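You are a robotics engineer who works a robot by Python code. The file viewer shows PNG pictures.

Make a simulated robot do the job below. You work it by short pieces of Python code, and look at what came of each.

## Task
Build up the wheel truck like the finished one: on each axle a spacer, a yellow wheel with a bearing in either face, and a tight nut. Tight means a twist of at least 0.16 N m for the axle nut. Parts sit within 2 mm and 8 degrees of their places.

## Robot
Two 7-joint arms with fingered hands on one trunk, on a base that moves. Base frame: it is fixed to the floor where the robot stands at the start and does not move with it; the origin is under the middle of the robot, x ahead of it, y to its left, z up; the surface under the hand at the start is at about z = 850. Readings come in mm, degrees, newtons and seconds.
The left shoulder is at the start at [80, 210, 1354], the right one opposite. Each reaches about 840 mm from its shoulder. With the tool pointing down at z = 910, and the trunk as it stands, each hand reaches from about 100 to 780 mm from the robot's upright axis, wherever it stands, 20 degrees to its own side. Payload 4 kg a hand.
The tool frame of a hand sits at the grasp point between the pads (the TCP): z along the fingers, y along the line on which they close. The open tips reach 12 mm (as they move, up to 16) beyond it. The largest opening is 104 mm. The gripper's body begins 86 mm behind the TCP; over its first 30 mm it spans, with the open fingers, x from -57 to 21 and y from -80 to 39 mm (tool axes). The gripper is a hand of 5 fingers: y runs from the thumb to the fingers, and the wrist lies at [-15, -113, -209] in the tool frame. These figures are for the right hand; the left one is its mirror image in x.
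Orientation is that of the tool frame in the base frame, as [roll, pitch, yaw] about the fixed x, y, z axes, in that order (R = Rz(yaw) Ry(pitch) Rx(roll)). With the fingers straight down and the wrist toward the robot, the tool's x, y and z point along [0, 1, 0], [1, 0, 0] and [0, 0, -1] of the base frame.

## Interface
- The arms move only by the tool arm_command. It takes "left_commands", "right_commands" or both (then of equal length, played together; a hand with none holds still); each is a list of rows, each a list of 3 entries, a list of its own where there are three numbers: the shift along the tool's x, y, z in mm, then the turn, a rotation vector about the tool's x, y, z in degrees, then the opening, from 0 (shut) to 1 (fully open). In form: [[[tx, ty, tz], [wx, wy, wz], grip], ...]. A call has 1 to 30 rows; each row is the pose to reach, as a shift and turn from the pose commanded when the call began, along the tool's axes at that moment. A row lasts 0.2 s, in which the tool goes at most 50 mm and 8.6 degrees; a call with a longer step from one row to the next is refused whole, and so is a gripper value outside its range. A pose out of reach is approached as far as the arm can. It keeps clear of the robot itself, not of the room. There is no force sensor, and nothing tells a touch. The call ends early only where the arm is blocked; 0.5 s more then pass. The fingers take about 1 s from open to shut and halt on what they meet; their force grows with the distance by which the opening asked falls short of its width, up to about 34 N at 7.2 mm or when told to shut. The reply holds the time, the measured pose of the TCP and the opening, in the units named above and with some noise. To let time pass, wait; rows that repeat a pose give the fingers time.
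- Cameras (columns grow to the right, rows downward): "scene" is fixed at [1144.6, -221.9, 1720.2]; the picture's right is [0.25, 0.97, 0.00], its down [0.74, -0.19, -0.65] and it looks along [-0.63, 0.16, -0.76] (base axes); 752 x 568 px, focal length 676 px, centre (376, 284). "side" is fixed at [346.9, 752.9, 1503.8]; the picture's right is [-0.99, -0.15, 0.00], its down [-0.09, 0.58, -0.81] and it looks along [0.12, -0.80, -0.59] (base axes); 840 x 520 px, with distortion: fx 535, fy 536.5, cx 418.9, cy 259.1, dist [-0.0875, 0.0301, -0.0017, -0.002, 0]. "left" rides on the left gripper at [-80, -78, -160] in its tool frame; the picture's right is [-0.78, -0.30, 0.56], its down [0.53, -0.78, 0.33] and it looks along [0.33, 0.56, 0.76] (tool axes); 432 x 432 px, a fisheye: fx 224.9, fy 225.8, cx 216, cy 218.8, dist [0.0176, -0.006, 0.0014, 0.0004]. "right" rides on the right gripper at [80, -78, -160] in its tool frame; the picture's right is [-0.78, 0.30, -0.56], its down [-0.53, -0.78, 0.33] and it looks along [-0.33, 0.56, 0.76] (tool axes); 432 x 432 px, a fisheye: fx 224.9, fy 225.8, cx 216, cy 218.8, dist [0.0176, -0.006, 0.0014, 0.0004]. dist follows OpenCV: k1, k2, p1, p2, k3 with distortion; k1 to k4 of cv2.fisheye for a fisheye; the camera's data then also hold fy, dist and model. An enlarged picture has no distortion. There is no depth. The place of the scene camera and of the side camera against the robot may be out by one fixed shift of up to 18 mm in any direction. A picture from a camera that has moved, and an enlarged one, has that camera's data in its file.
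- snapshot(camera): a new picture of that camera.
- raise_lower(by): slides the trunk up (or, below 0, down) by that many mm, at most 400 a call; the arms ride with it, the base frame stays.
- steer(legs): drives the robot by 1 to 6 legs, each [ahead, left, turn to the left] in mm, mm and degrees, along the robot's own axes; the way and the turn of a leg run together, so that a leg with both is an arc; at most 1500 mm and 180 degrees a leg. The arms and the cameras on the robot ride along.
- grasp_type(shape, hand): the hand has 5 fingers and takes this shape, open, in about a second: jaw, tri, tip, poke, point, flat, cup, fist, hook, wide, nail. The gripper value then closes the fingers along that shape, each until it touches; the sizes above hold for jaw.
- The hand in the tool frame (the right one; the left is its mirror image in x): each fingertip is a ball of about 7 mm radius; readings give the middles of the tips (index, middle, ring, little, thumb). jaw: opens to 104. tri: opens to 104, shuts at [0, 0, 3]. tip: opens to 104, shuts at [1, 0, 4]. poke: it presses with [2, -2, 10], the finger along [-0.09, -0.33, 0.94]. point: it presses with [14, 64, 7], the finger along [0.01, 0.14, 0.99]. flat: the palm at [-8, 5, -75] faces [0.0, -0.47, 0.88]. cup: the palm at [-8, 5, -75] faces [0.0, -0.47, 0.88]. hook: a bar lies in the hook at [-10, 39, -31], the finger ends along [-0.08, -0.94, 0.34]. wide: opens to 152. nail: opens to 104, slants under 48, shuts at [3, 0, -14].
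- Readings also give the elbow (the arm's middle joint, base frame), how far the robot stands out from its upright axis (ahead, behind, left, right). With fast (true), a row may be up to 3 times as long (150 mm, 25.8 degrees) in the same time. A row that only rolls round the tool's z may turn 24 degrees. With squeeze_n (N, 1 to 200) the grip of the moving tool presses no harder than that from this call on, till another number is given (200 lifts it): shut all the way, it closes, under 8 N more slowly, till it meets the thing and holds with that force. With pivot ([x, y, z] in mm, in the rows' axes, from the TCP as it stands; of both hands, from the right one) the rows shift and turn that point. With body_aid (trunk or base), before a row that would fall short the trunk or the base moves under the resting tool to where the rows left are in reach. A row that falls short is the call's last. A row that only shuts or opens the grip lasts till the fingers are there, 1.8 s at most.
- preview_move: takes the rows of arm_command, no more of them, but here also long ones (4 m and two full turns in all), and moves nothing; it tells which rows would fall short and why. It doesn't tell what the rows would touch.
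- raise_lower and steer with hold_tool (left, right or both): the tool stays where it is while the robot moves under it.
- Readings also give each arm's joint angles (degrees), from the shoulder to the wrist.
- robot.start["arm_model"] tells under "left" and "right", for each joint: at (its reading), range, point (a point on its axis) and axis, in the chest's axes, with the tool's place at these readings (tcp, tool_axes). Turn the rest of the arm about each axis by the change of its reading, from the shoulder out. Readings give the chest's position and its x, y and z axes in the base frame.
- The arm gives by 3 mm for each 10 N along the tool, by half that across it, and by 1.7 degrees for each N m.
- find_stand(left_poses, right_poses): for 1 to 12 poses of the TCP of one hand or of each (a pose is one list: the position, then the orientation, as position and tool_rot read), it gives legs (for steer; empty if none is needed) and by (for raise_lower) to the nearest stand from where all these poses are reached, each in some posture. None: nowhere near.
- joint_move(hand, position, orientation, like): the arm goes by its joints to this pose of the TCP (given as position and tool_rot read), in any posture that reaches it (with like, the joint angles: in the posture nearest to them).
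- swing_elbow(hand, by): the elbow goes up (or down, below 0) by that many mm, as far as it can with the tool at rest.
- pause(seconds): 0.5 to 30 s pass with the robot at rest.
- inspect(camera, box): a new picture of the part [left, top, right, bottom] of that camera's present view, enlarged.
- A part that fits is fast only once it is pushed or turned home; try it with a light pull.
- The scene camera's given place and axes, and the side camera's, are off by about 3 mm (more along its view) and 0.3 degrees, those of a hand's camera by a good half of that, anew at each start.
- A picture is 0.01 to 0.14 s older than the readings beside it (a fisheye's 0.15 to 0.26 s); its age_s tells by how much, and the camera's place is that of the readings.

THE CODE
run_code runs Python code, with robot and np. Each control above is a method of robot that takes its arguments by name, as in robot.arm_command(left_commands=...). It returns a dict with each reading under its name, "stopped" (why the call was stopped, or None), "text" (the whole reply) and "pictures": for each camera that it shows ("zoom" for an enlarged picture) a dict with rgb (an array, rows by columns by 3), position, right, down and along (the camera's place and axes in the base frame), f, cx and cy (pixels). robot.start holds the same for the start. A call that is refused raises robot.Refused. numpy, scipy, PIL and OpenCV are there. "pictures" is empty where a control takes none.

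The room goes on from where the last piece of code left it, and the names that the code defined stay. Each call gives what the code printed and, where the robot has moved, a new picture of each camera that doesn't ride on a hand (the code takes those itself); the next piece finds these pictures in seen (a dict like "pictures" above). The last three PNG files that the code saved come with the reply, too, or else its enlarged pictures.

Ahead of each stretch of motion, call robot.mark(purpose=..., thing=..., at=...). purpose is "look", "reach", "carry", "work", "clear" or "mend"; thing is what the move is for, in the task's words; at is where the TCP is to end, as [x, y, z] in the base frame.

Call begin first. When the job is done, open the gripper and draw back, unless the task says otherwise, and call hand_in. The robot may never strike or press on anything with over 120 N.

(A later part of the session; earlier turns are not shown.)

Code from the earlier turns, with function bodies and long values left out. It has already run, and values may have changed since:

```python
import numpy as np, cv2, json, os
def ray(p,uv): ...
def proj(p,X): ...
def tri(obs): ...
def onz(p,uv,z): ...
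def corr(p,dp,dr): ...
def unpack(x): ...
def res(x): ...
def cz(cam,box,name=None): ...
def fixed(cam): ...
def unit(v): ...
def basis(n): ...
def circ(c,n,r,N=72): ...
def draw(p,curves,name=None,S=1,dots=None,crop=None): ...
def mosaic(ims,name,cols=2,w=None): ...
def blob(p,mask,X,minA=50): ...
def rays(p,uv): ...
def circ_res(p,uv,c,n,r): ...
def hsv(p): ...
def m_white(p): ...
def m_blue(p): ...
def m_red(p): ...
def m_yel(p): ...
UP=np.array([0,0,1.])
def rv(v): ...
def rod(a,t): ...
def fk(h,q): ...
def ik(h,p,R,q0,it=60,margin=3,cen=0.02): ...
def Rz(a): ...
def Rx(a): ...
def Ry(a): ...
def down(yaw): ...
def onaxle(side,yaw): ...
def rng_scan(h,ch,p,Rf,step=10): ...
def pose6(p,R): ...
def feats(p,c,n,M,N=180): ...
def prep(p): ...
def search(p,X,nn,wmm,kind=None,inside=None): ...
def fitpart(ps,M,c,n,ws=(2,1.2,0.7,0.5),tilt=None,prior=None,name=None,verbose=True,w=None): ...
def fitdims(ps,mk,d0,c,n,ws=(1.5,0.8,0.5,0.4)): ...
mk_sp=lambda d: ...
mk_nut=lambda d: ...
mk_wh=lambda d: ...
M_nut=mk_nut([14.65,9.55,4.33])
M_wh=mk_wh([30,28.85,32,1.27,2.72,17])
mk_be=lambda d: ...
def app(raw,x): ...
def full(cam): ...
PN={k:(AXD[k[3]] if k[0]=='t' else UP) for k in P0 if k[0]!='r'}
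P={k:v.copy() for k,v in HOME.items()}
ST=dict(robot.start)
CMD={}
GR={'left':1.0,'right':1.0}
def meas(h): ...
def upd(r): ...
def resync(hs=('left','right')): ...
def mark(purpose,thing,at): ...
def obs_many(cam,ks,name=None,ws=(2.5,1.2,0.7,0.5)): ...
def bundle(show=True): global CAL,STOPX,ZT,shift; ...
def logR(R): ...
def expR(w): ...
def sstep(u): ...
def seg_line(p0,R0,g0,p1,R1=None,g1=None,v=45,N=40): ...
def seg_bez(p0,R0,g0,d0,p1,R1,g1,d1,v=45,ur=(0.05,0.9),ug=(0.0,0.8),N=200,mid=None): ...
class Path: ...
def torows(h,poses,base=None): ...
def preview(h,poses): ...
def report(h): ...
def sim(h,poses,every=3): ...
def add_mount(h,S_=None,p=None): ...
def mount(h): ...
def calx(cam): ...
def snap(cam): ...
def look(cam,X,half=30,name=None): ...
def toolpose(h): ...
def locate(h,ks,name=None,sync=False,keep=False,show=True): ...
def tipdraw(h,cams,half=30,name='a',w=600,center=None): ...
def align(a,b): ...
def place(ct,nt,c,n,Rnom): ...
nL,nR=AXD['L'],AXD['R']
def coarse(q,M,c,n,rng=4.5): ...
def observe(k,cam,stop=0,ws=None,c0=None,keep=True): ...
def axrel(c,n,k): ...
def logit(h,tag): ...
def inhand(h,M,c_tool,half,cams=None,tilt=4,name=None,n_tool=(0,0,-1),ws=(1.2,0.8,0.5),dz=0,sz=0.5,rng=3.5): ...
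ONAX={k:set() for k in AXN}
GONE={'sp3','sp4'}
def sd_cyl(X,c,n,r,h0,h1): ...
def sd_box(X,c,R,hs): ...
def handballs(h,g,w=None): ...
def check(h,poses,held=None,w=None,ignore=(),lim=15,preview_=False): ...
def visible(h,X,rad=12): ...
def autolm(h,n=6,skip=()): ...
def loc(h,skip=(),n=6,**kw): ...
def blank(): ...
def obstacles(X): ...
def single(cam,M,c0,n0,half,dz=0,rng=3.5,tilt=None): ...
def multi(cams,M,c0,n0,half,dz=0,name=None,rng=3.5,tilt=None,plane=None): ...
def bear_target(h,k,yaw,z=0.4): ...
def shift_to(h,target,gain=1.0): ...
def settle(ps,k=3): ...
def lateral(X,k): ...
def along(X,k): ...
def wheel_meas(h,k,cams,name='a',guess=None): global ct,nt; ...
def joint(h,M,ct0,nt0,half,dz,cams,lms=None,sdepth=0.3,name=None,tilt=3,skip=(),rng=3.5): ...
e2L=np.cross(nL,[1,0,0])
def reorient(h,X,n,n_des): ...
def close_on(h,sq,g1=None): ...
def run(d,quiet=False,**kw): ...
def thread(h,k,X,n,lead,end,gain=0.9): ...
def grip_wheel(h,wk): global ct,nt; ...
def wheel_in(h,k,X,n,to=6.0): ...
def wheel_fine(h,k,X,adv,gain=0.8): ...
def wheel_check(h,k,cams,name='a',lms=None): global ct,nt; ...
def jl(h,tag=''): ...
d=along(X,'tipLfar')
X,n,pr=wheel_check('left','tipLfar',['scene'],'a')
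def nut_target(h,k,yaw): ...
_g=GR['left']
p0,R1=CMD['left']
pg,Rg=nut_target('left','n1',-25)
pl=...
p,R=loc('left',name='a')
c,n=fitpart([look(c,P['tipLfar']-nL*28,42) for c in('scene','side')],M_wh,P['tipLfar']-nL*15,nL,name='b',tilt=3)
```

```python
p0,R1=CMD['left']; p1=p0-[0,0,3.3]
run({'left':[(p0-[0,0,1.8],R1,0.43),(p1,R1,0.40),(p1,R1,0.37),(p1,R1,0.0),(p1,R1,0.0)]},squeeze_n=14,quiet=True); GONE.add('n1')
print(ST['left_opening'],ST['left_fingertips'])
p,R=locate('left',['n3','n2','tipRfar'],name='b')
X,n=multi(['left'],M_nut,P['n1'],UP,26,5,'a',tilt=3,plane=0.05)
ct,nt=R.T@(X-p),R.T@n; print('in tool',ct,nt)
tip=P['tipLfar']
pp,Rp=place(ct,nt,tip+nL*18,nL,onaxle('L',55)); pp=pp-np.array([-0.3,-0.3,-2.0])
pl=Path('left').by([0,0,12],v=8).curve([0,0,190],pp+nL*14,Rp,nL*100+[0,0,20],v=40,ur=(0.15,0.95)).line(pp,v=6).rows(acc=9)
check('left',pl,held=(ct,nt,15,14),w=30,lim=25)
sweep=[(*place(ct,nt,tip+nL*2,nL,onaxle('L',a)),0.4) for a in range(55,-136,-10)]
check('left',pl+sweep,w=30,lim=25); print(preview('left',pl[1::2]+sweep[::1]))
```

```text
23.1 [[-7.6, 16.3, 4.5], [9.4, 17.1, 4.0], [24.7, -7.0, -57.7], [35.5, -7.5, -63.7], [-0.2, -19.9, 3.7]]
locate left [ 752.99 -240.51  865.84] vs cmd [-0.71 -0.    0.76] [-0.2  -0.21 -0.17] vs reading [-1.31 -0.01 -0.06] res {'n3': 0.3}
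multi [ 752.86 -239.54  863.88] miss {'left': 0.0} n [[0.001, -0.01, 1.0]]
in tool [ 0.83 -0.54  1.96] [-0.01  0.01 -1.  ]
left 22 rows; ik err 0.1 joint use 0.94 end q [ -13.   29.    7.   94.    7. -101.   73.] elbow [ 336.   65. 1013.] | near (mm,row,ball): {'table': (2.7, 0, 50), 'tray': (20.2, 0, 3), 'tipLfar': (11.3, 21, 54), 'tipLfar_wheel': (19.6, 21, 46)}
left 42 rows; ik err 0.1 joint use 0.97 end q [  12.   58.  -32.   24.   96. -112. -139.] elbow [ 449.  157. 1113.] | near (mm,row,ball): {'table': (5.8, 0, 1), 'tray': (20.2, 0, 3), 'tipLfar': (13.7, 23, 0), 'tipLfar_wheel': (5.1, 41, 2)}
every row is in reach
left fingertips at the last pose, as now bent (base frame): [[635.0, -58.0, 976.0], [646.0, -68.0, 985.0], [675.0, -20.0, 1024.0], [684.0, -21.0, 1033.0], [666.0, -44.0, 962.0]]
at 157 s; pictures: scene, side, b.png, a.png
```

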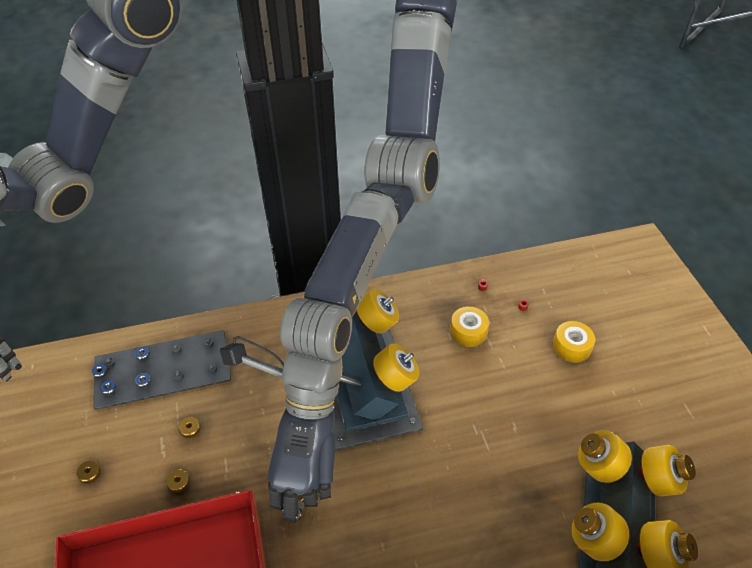

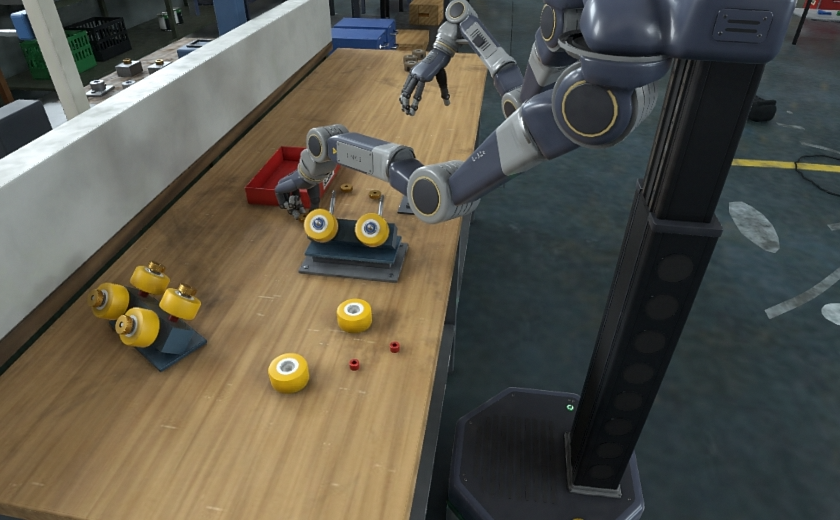

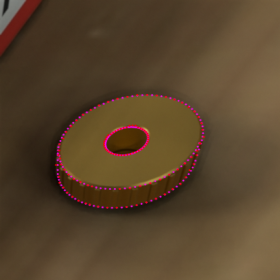

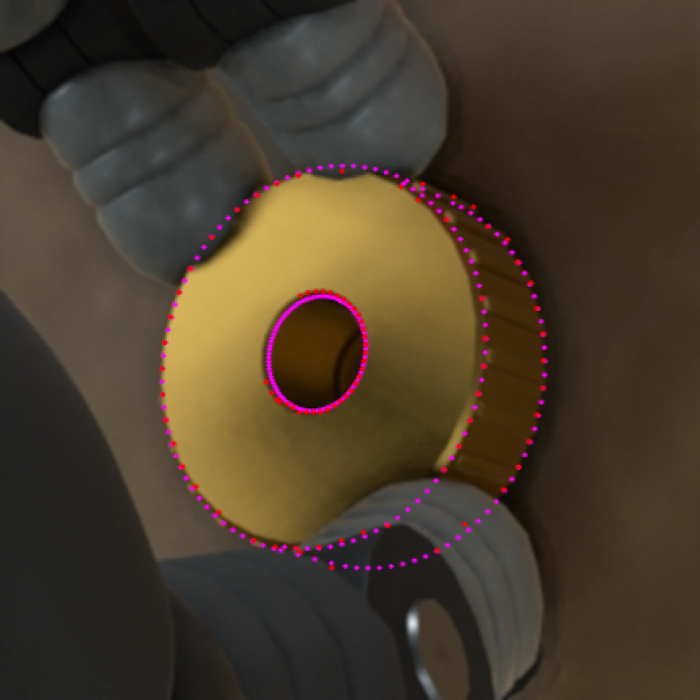

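```python
import inspect as _i
print(P['n1'],P['n2'],ZT, ST['left_fingertips'], ST['left_position'])
tipdraw('left',['left','scene','side','right'],half=32,name='a',w=480)
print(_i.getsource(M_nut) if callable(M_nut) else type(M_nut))
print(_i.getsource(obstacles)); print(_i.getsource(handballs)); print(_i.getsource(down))
```

```text
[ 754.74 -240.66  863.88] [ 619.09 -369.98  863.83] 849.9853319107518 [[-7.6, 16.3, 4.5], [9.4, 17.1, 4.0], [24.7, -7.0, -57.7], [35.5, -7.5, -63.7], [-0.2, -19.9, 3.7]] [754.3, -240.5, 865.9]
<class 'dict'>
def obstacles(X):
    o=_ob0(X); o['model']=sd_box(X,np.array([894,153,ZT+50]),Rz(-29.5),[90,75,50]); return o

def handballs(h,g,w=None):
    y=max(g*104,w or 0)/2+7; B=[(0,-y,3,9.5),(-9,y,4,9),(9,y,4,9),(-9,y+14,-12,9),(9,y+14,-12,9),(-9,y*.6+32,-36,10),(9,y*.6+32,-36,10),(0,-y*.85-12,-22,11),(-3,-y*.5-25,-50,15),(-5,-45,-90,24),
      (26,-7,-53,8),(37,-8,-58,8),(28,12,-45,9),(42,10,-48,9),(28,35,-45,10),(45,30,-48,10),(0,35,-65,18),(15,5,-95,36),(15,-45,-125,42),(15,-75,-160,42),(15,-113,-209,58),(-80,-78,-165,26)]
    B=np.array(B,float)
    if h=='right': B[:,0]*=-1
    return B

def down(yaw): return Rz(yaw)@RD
at 157 s; pictures: a.png
```

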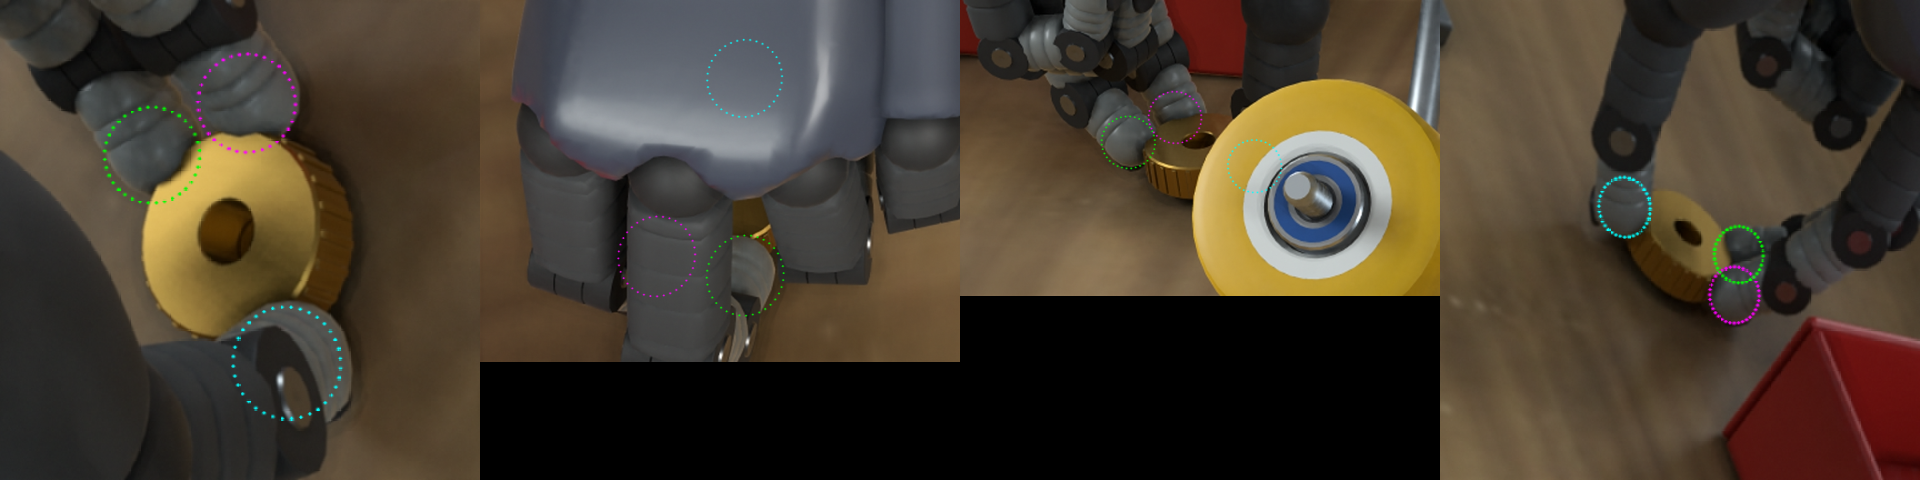

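```python
h='left'; p0,R1=CMD[h]; p1=p0+[0,0,-1.9]
mark('reach','axle nut',p1)
run({h:[(p0,R1,0.31),(p0+[0,0,-0.7],R1,0.31),(p0+[0,0,-1.4],R1,0.31),(p1,R1,0.31),(p1,R1,0.31),(p1,R1,0.0),(p1,R1,0.0)]},squeeze_n=12,quiet=True)
print(ST['left_opening'],ST['left_fingertips'],ST['left_position'])
X,n,ct,nt=joint(h,M_nut,np.array([0.8,-0.5,0.2]),np.array([0,0,-1.]),26,5,['right','side'],name='b')
tipdraw('left',['left','right'],half=32,name='a',w=600)
```

```text
22.2 [[-8.0, 17.4, 3.3], [8.9, 18.9, 3.9], [24.7, -7.0, -57.7], [36.3, -7.7, -65.5], [-1.1, -18.8, 3.1]] [752.5, -241.0, 862.2]
joint [ 753.07 -238.48  864.6 ] sig [0.11 0.13 0.1 ] in tool [ 1.85  0.58 -0.21] [-0.01  0.01 -1.  ] tool-cmd [-1.95  0.6   1.22] 
   lm {'n3': 0.8} part [-0.4 -0.1  1.8  1.4 -0.1  1.4  0.3]
at 160 s; pictures: scene, side, b.png, a.png
```

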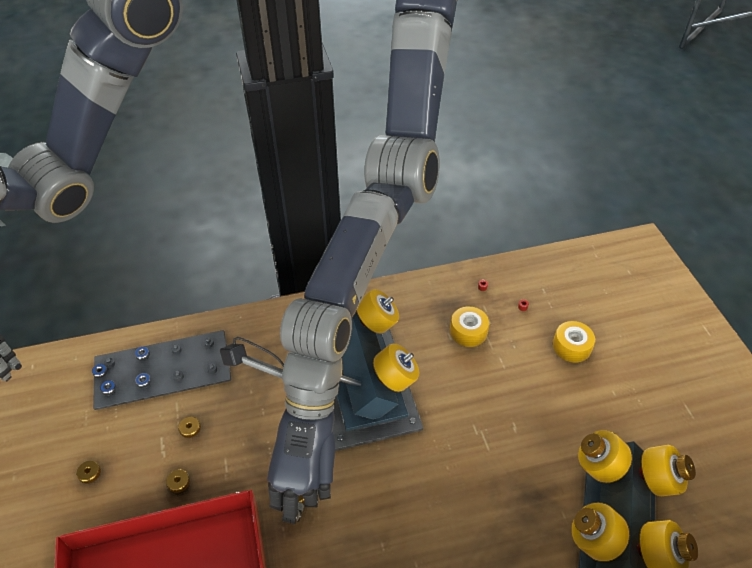

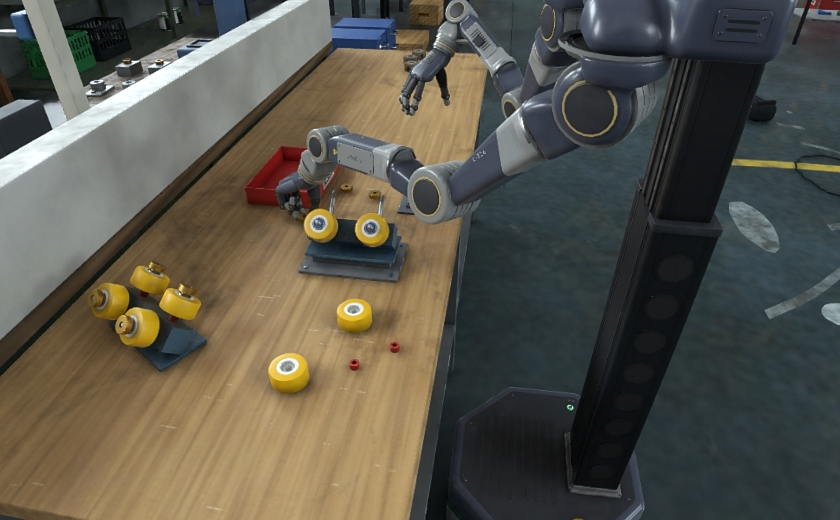

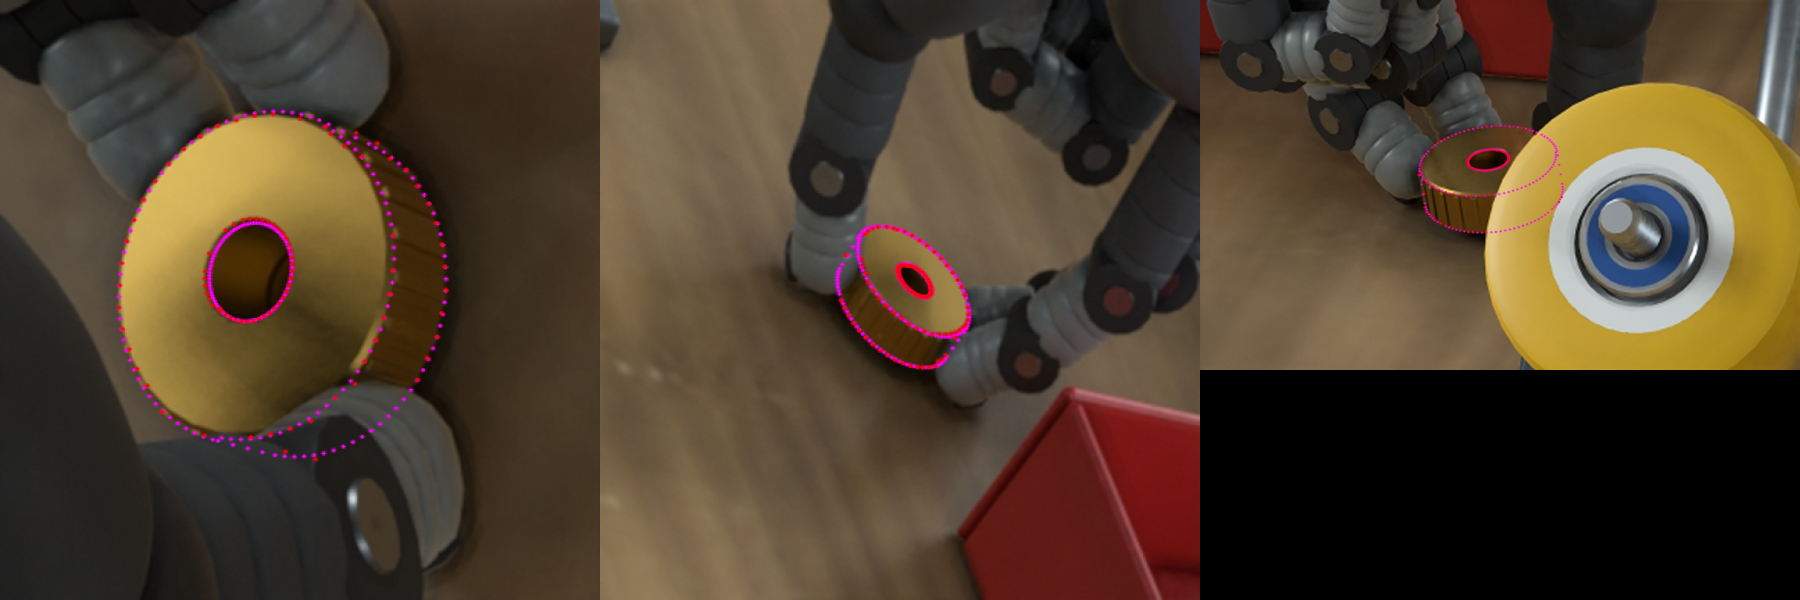

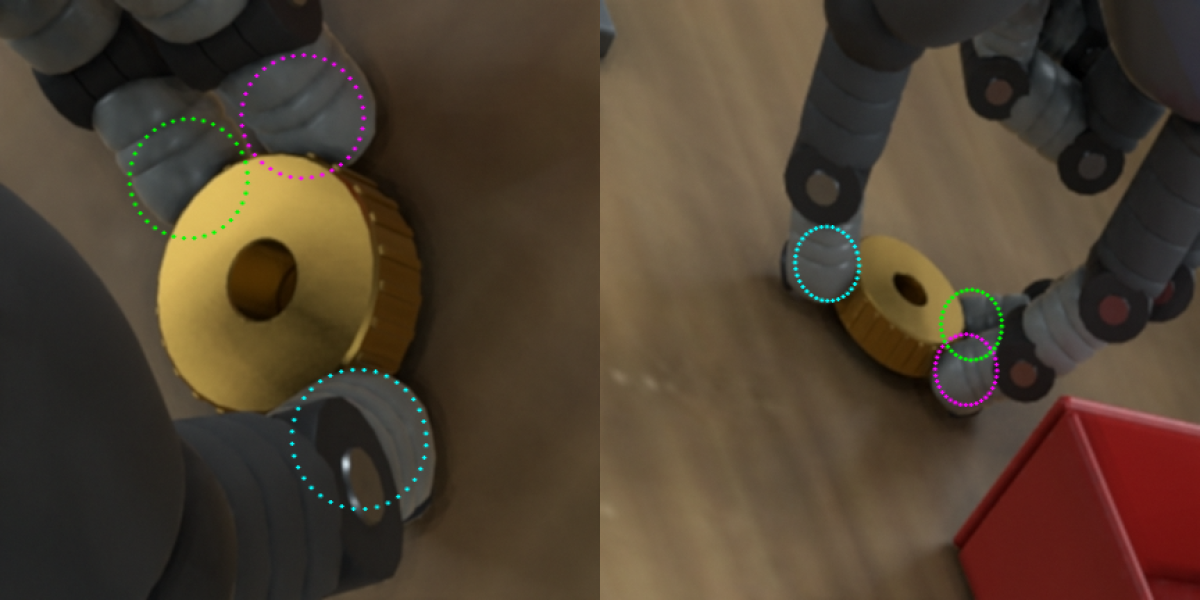

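```python
print(len(pl)); 
for r in pl[::3]: print(r[0].round(0),logR(r[1]@CMD['left'][1].T).round(0))
k='tipLfar'; tip=P[k]; print(tip,PN[k],GONE,ONAX)
pp,Rp=place(ct,np.array([0,0,-1.]),tip+nL*18.5,nL,onaxle('L',55)); pp=pp-np.array([-0.3,-0.3,-2.0])
pl=Path('left').by([0,0,25],v=20).curve([0,0,130],pp+nL*12,Rp,nL*70,v=45).line(pp,v=8).rows(acc=8)
check('left',pl,held=(ct,nt,15,14),w=23,ignore=('n1',),lim=25)
for r in pl[::2]: print(r[0].round(0))
```

```text
22
[ 754. -241.  873.] [0. 0. 0.]
[ 752. -235.  920.] [0. 0. 0.]
[ 732. -181. 1005.] [-5.  4. 11.]
[ 707. -116. 1041.] [-15.  12.  30.]
[ 683.  -61. 1050.] [-24.  20.  49.]
[ 663.  -23. 1036.] [-34.  27.  67.]
[ 655.  -29. 1002.] [-38.  31.  76.]
[655. -41. 989.] [-38.  31.  76.]
[653.45 -55.48 972.62] [0.   0.71 0.71] {'sx', 'spx', 'sp4', 'b2', 'sp3', 'w2', 'w4', 'n1', 'b5', 'b6', 'b1'} {'tipLnear': {'b_in', 'b_out', 'wh', 'sp'}, 'tipLfar': {'b_in', 'b_out', 'wh', 'sp'}, 'tipRnear': set(), 'tipRfar': set()}
left 19 rows; ik err 0.0 joint use 0.92 end q [ -15.   30.    9.   93.    6. -102.   72.] elbow [ 338.   60. 1015.] | near (mm,row,ball): {'table': (4.0, 0, 51), 'tray': (20.7, 0, 5), 'tipLfar_wheel': (19.9, 18, 51), 'tipLfar': (11.5, 18, 53)}
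[ 754. -241.  873.]
[ 752. -237.  914.]
[ 742. -210.  959.]
[ 726. -171.  988.]
[ 709. -131. 1006.]
[ 692.  -91. 1017.]
[ 675.  -55. 1020.]
[ 662.  -33. 1015.]
[655. -33. 999.]
[655. -43. 989.]
at 160 s; pictures: none, as the robot has not moved
```

```python
mark('carry','axle nut',pp)
run({'left':settle(pl)},quiet=True)
print(ST['left_opening'],ST['left_fingertips'])
loc('right',show=False)
X,n,ct,nt=joint('left',M_nut,ct,nt,26,5,['scene','side','right'],name='a',skip=('tipLfar',))
print(axrel(X,n,'tipLfar'))
```

```text
20.5 [[-7.8, 15.8, 3.8], [8.9, 18.9, 3.9], [25.1, -4.0, -65.8], [36.8, -5.8, -70.8], [0.0, -18.1, 3.6]]
joint [651.35 -41.49 987.37] sig [0.12 0.1  0.18] in tool [ 2.1   1.29 -0.55] [ 0.01  0.02 -1.  ] tool-cmd [-2.62 -0.14 -0.06] 
   lm {'w3': 0.5, 'n2': 0.9, 'n3': 0.4} part [ -0.5   1.1   0.3   0.7   0.2 -44.9 -18.   -3.4   2.6]
rel to tipLfar along 20.31 x -2.11 cross -0.54 tilt x -0.0 cross 1.5
None
at 164 s; pictures: scene, side, a.png
```

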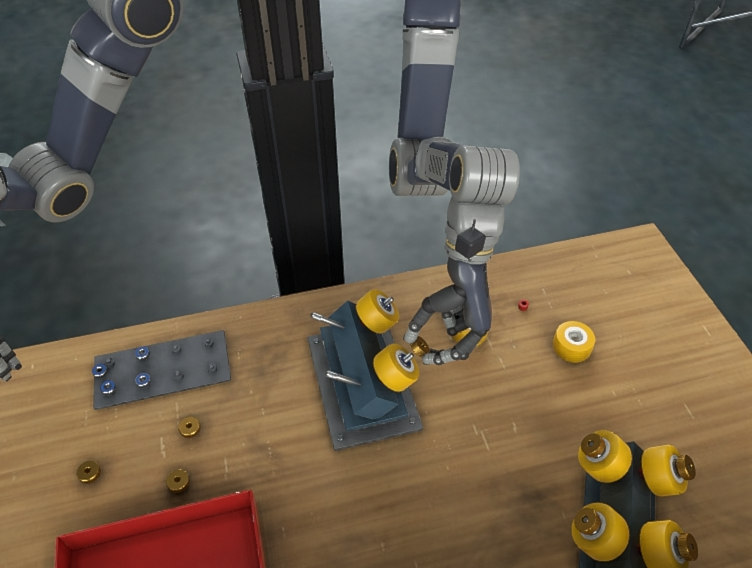

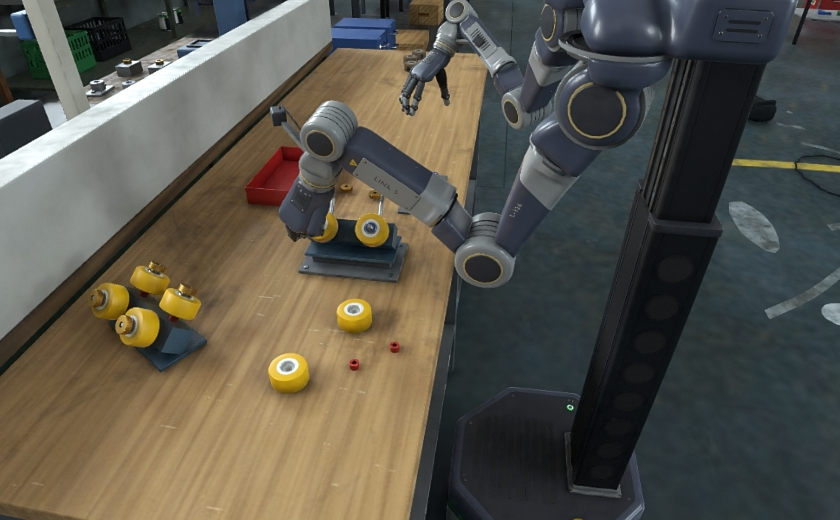

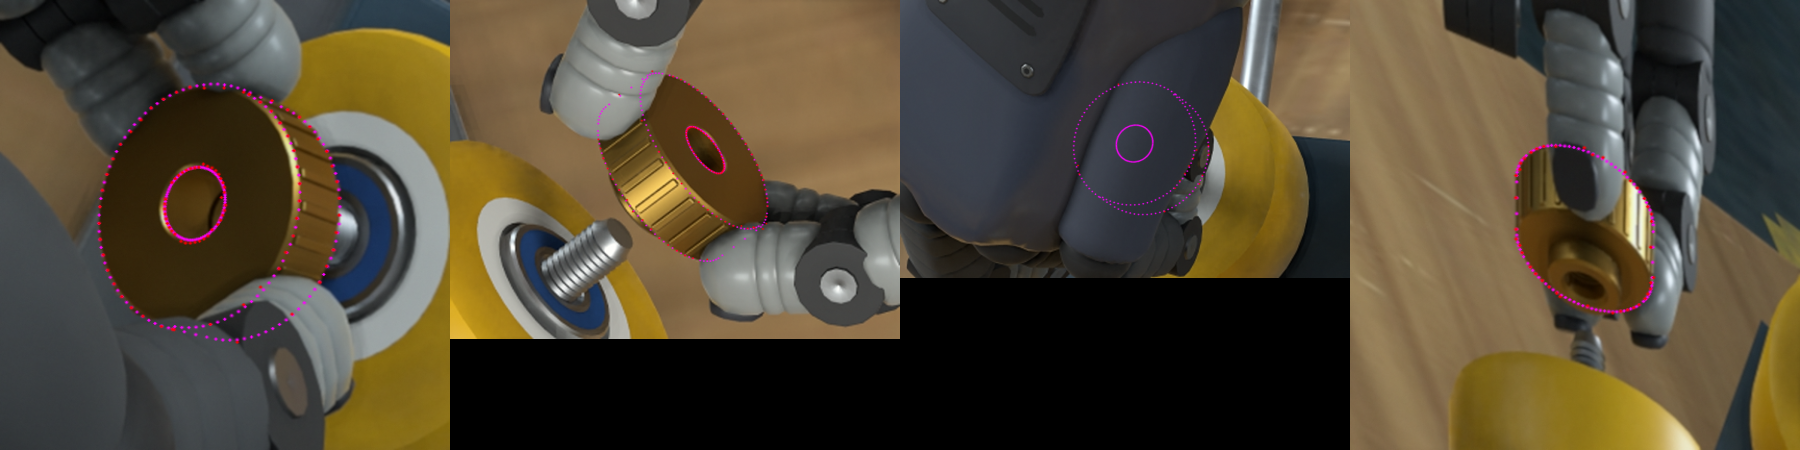

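```python
X,n,ct,nt=joint('left',M_nut,ct,nt,26,5,['scene','right'],name='a',skip=('tipLfar',))
axrel(X,n,'tipLfar')
q1=look('right',X-nL*12,20); q2=look('scene',X-nL*12,20)
mosaic([draw(q1,[circ(tip,nL,4,24),circ(X-n*14,n,4,24)]),draw(q2,[circ(tip,nL,4,24),circ(X-n*14,n,4,24)])],'b',cols=2,w=800)
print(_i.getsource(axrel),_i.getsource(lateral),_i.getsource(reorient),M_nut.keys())
```

```text
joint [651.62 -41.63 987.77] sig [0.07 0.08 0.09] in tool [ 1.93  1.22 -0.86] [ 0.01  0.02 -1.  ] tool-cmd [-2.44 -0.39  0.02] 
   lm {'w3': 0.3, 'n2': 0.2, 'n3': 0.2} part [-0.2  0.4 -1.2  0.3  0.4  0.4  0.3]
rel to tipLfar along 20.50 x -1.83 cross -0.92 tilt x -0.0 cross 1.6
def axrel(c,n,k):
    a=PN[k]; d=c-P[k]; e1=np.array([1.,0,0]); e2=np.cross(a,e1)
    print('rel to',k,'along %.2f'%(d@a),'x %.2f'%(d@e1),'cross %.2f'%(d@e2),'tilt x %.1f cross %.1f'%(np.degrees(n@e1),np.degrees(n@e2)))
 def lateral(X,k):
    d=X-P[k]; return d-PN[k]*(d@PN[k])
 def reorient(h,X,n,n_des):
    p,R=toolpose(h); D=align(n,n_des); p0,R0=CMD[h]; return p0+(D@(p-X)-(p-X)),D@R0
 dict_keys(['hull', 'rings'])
at 164 s; pictures: a.png, b.png
```

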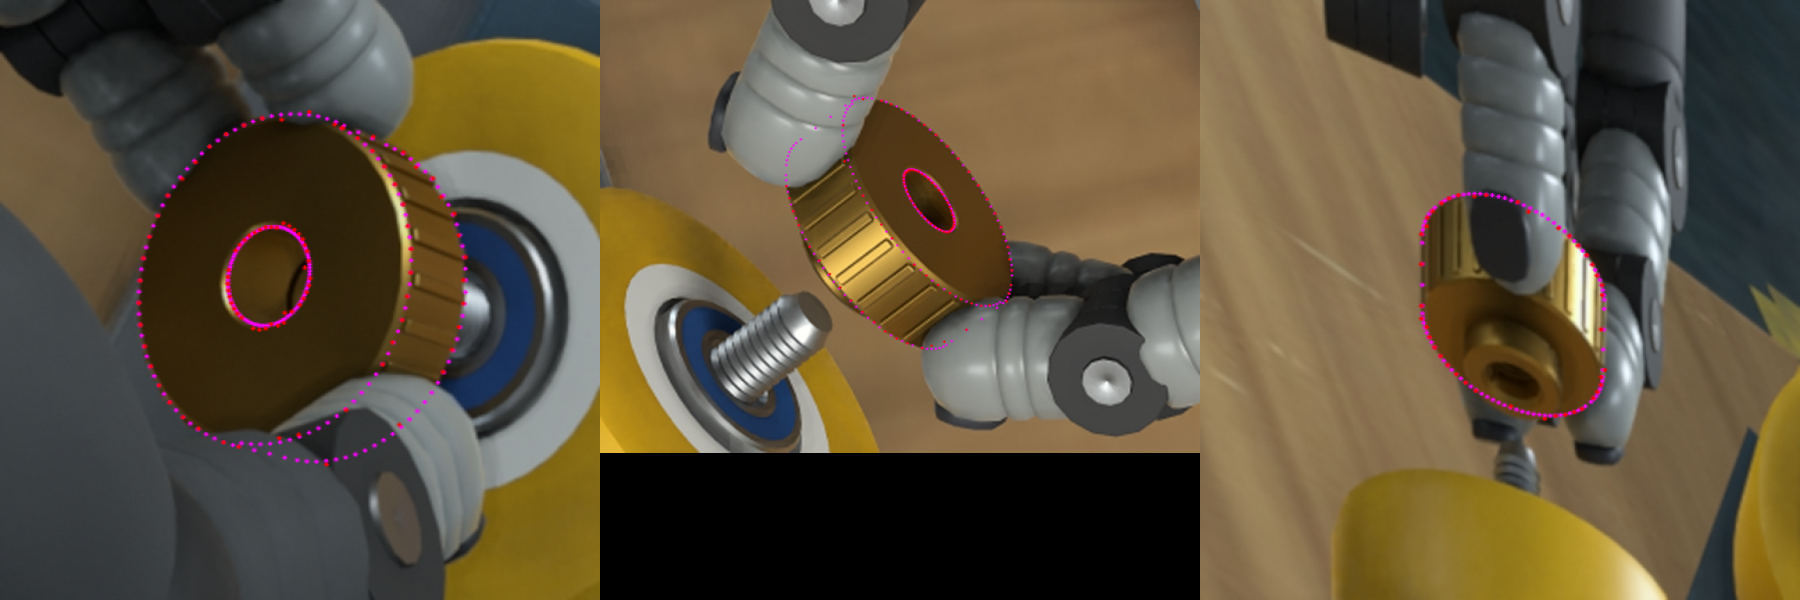

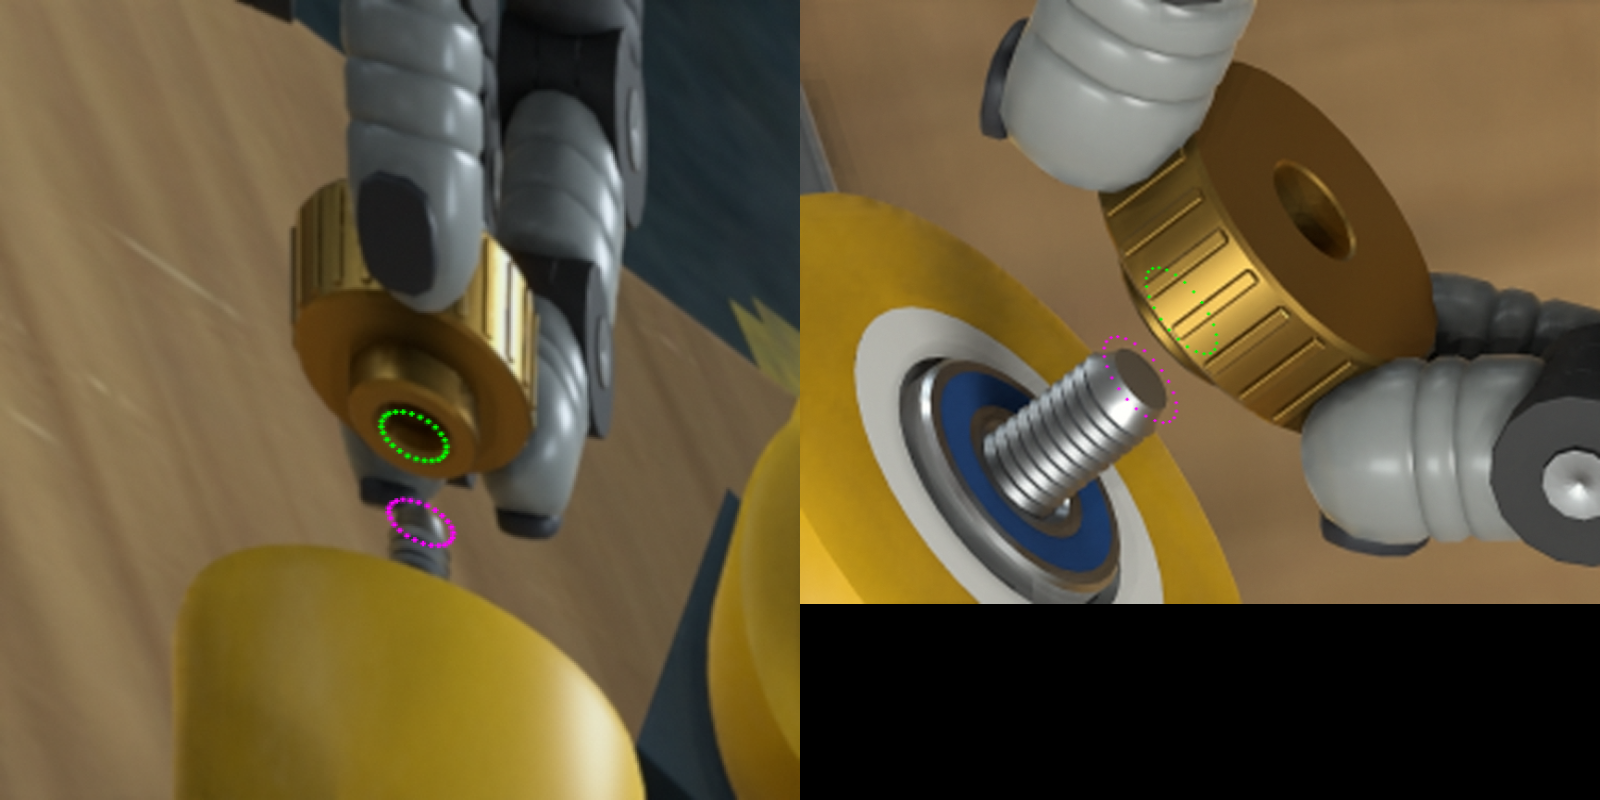

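```python
h='left';k='tipLfar'
p0,R1=reorient(h,X,n,nL); p1=p0-lateral(X,k)*0.9; d=along(X,k)
mark('carry','axle nut',p1-nL*(d-10.5))
run({h:settle(Path(h).line(p1-nL*(d-15.5),R1,v=1.6).by(-nL*5.0,v=2.0).rows(acc=3))},quiet=True)
loc('right',show=False)
X,n,ct,nt=joint('left',M_nut,ct,nt,26,5,['scene','right'],name='a',skip=('tipLfar',))
axrel(X,n,k); print(ST['left_opening'],ST['left_fingertips'])
```

```text
joint [653.45 -48.79 979.4 ] sig [0.07 0.08 0.1 ] in tool [ 1.96  1.25 -0.88] [ 0.01  0.03 -1.  ] tool-cmd [-2.25 -1.12 -0.67] 
   lm {'w3': 0.1, 'n2': 0.3, 'n3': 0.3} part [-0.   0.2  0.   0.1  1.  -0.2 -0.6]
rel to tipLfar along 9.52 x -0.00 cross -0.07 tilt x 0.3 cross 0.5
20.5 [[-7.8, 15.8, 3.8], [8.9, 18.9, 3.9], [25.1, -4.0, -65.8], [36.8, -5.8, -70.8], [0.0, -18.1, 3.6]]
at 166 s; pictures: scene, side, a.png
```

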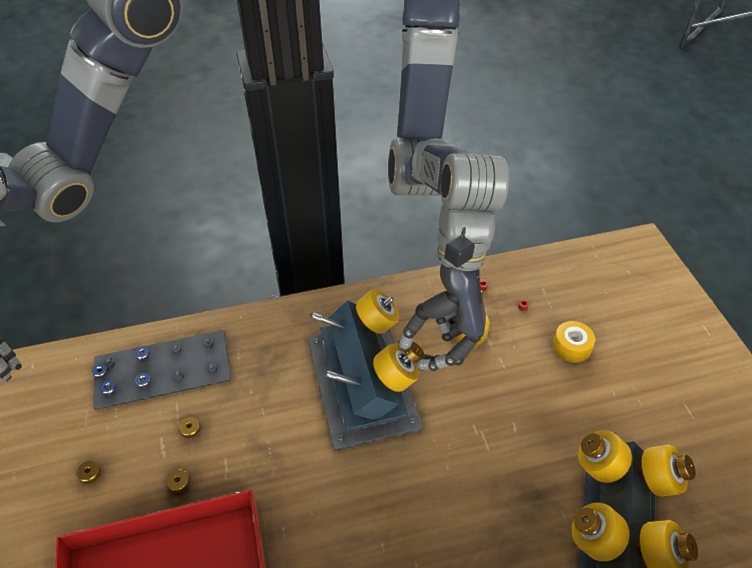

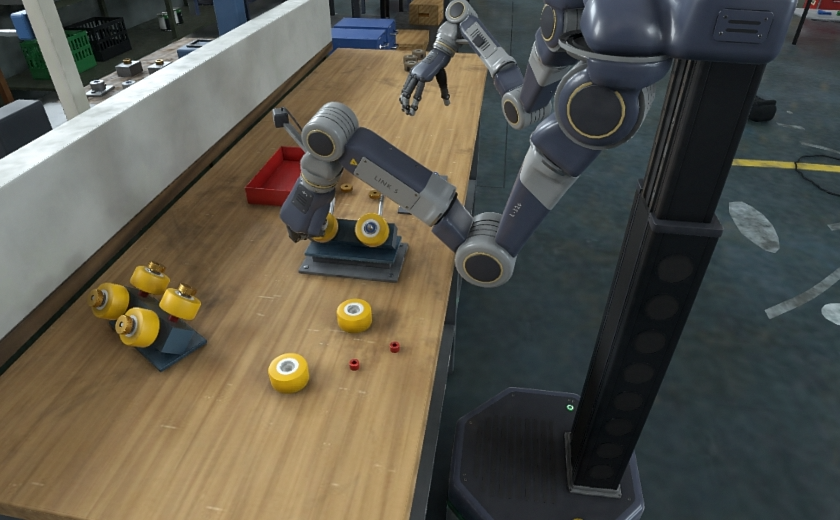

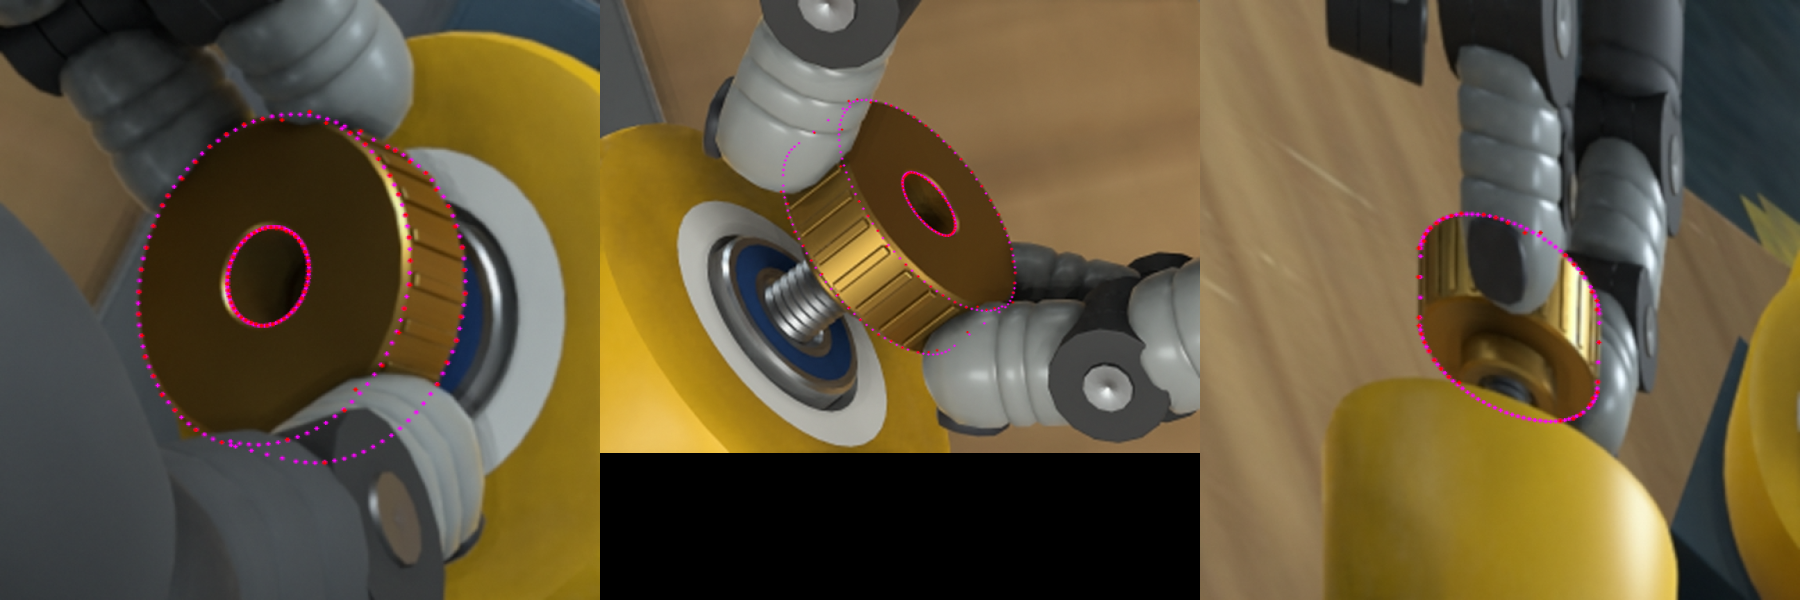

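```python
mark('carry','axle nut',CMD[h][0]-nL*4.5)
run({h:settle(Path(h).by(-nL*4.5,v=1.8).rows(acc=3))},quiet=True)
loc('right',show=False)
X,n,ct,nt=joint('left',M_nut,ct,nt,26,5,['scene','right'],name='a',skip=('tipLfar',))
axrel(X,n,k); print(ST['left_opening'],ST['left_fingertips'])
```

```text
joint [653.42 -50.94 976.94] sig [0.08 0.08 0.1 ] in tool [ 2.41  0.89 -1.06] [ 0.01  0.02 -1.  ] tool-cmd [-1.72 -0.17 -0.1 ] 
   lm {'w3': 0.2, 'n2': 0.6, 'n3': 0.1} part [-0.3  0.6 -0.3  0.2  1.1  0.5 -0.2]
rel to tipLfar along 6.26 x -0.04 cross 0.16 tilt x 0.3 cross 0.1
20.1 [[-7.8, 15.8, 3.8], [8.9, 18.9, 3.9], [25.1, -4.0, -65.8], [36.8, -5.8, -70.8], [-0.5, -19.2, 2.9]]
at 168 s; pictures: scene, side, a.png
```

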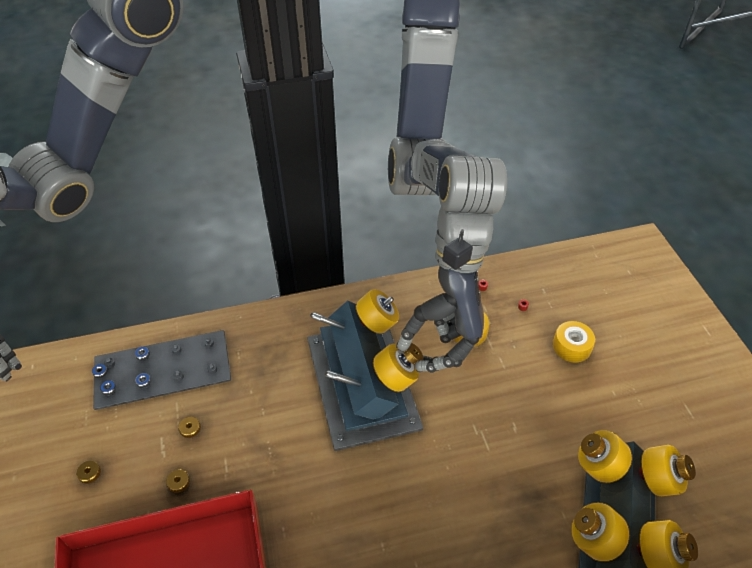

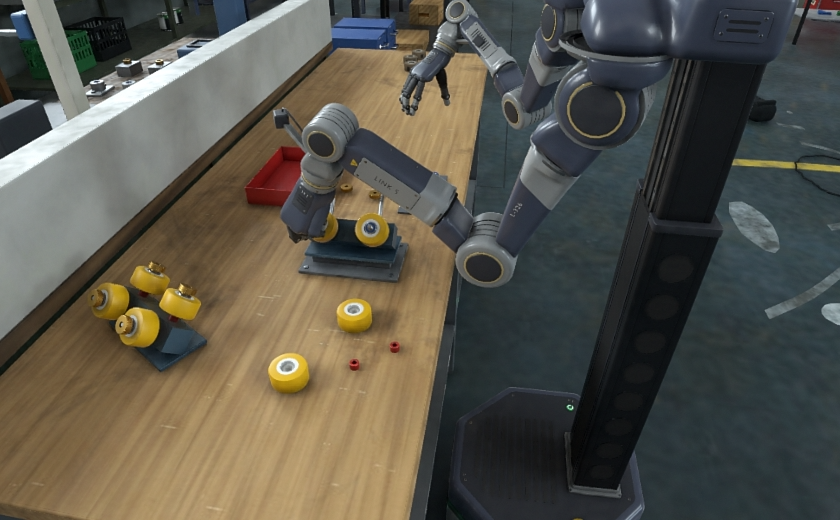

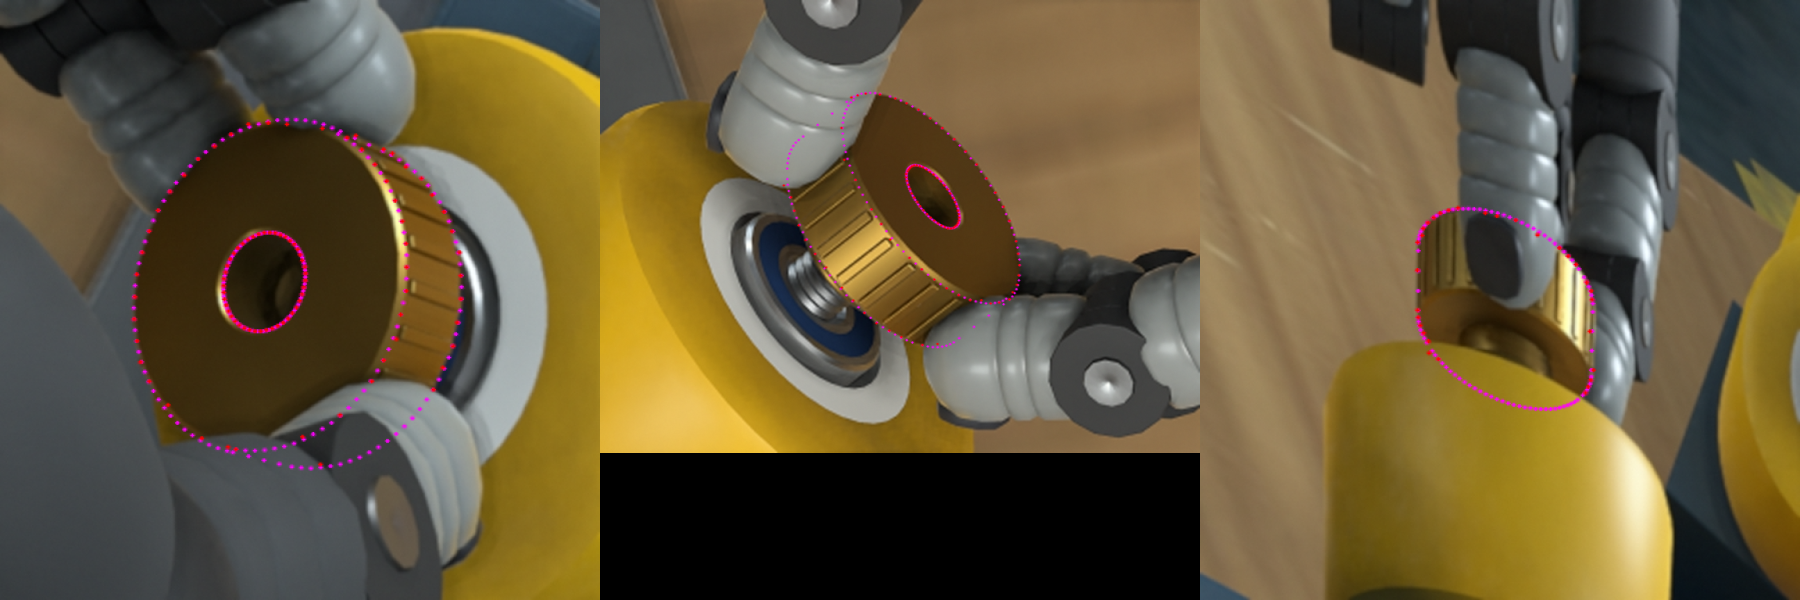

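```python
def prof(total,vmax,acc):
    n=1
    while True:
        v=np.minimum(np.minimum(acc*(np.arange(n)+0.6),acc*(np.arange(n)[::-1]+0.6)),vmax)
        if v.sum()>=abs(total): return np.cumsum(v)/v.sum()
        n+=1
def sweep(p0,R0,c,a,deg,dc,g,vmax=16,acc=8):
    out=[]
    for u in prof(deg,vmax,acc):
        D=expR(-a*deg*u); out.append((c+D@(p0-c)+np.array(dc)*u,D@R0,g))
    return out
p,R=toolpose(h); p0,R0=CMD[h]; c=X-(p-p0); print(c,logR(R0.T@R),R0.T@nL)
s1=sweep(p0,R0,c,nL,175,-nL*0.8+np.array([-0.3,0,0]),0.0)
print(len(s1)); check(h,s1,w=23,ignore=('tipLfar','n1'),lim=20)
mark('work','axle nut',s1[-1][0])
try:
    run({h:settle(s1,2)},quiet=True)
    loc('right',show=False)
    X,n,ct,nt=joint('left',M_nut,ct,nt,26,5,['scene','side'],name='a',skip=('tipLfar',))
    axrel(X,n,k); print(ST['left_opening'],ST['left_fingertips'],ST['left_joint angles'])
except robot.Refused as e: print('refused',e)
```

```text
[655.13 -50.77 977.04] [ 0.44 -0.32  0.13] [ 0.02  0.02 -1.  ]
13
left 13 rows; ik err 0.1 joint use 0.95 end q [  12.   51.  -17.   30.   89. -109. -126.] elbow [ 424.  149. 1084.] | near (mm,row,ball): {'tipLfar_wheel': (5.6, 12, 0)}
joint [655.32 -51.91 979.31] sig [0.15 0.14 0.11] in tool [ 1.79  1.41 -0.51] [ 0.01  0.03 -1.  ] tool-cmd [ 1.29 -0.11  3.1 ] 
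   lm {'b4': 0.6} part [-0.4 -0.1  1.3  1.9  1.5 31.8 -0.2]
rel to tipLfar along 7.25 x 1.86 cross -2.21 tilt x -0.3 cross -0.1
20.9 [[-9.3, 15.6, 4.0], [8.9, 18.9, 3.9], [25.1, -4.0, -65.8], [36.8, -5.8, -70.8], [-1.5, -18.0, 2.9]] [6.2, 49.4, 3.5, 32.5, 73.2, -113.8, -125.4]
at 171 s; pictures: scene, side, a.png
```

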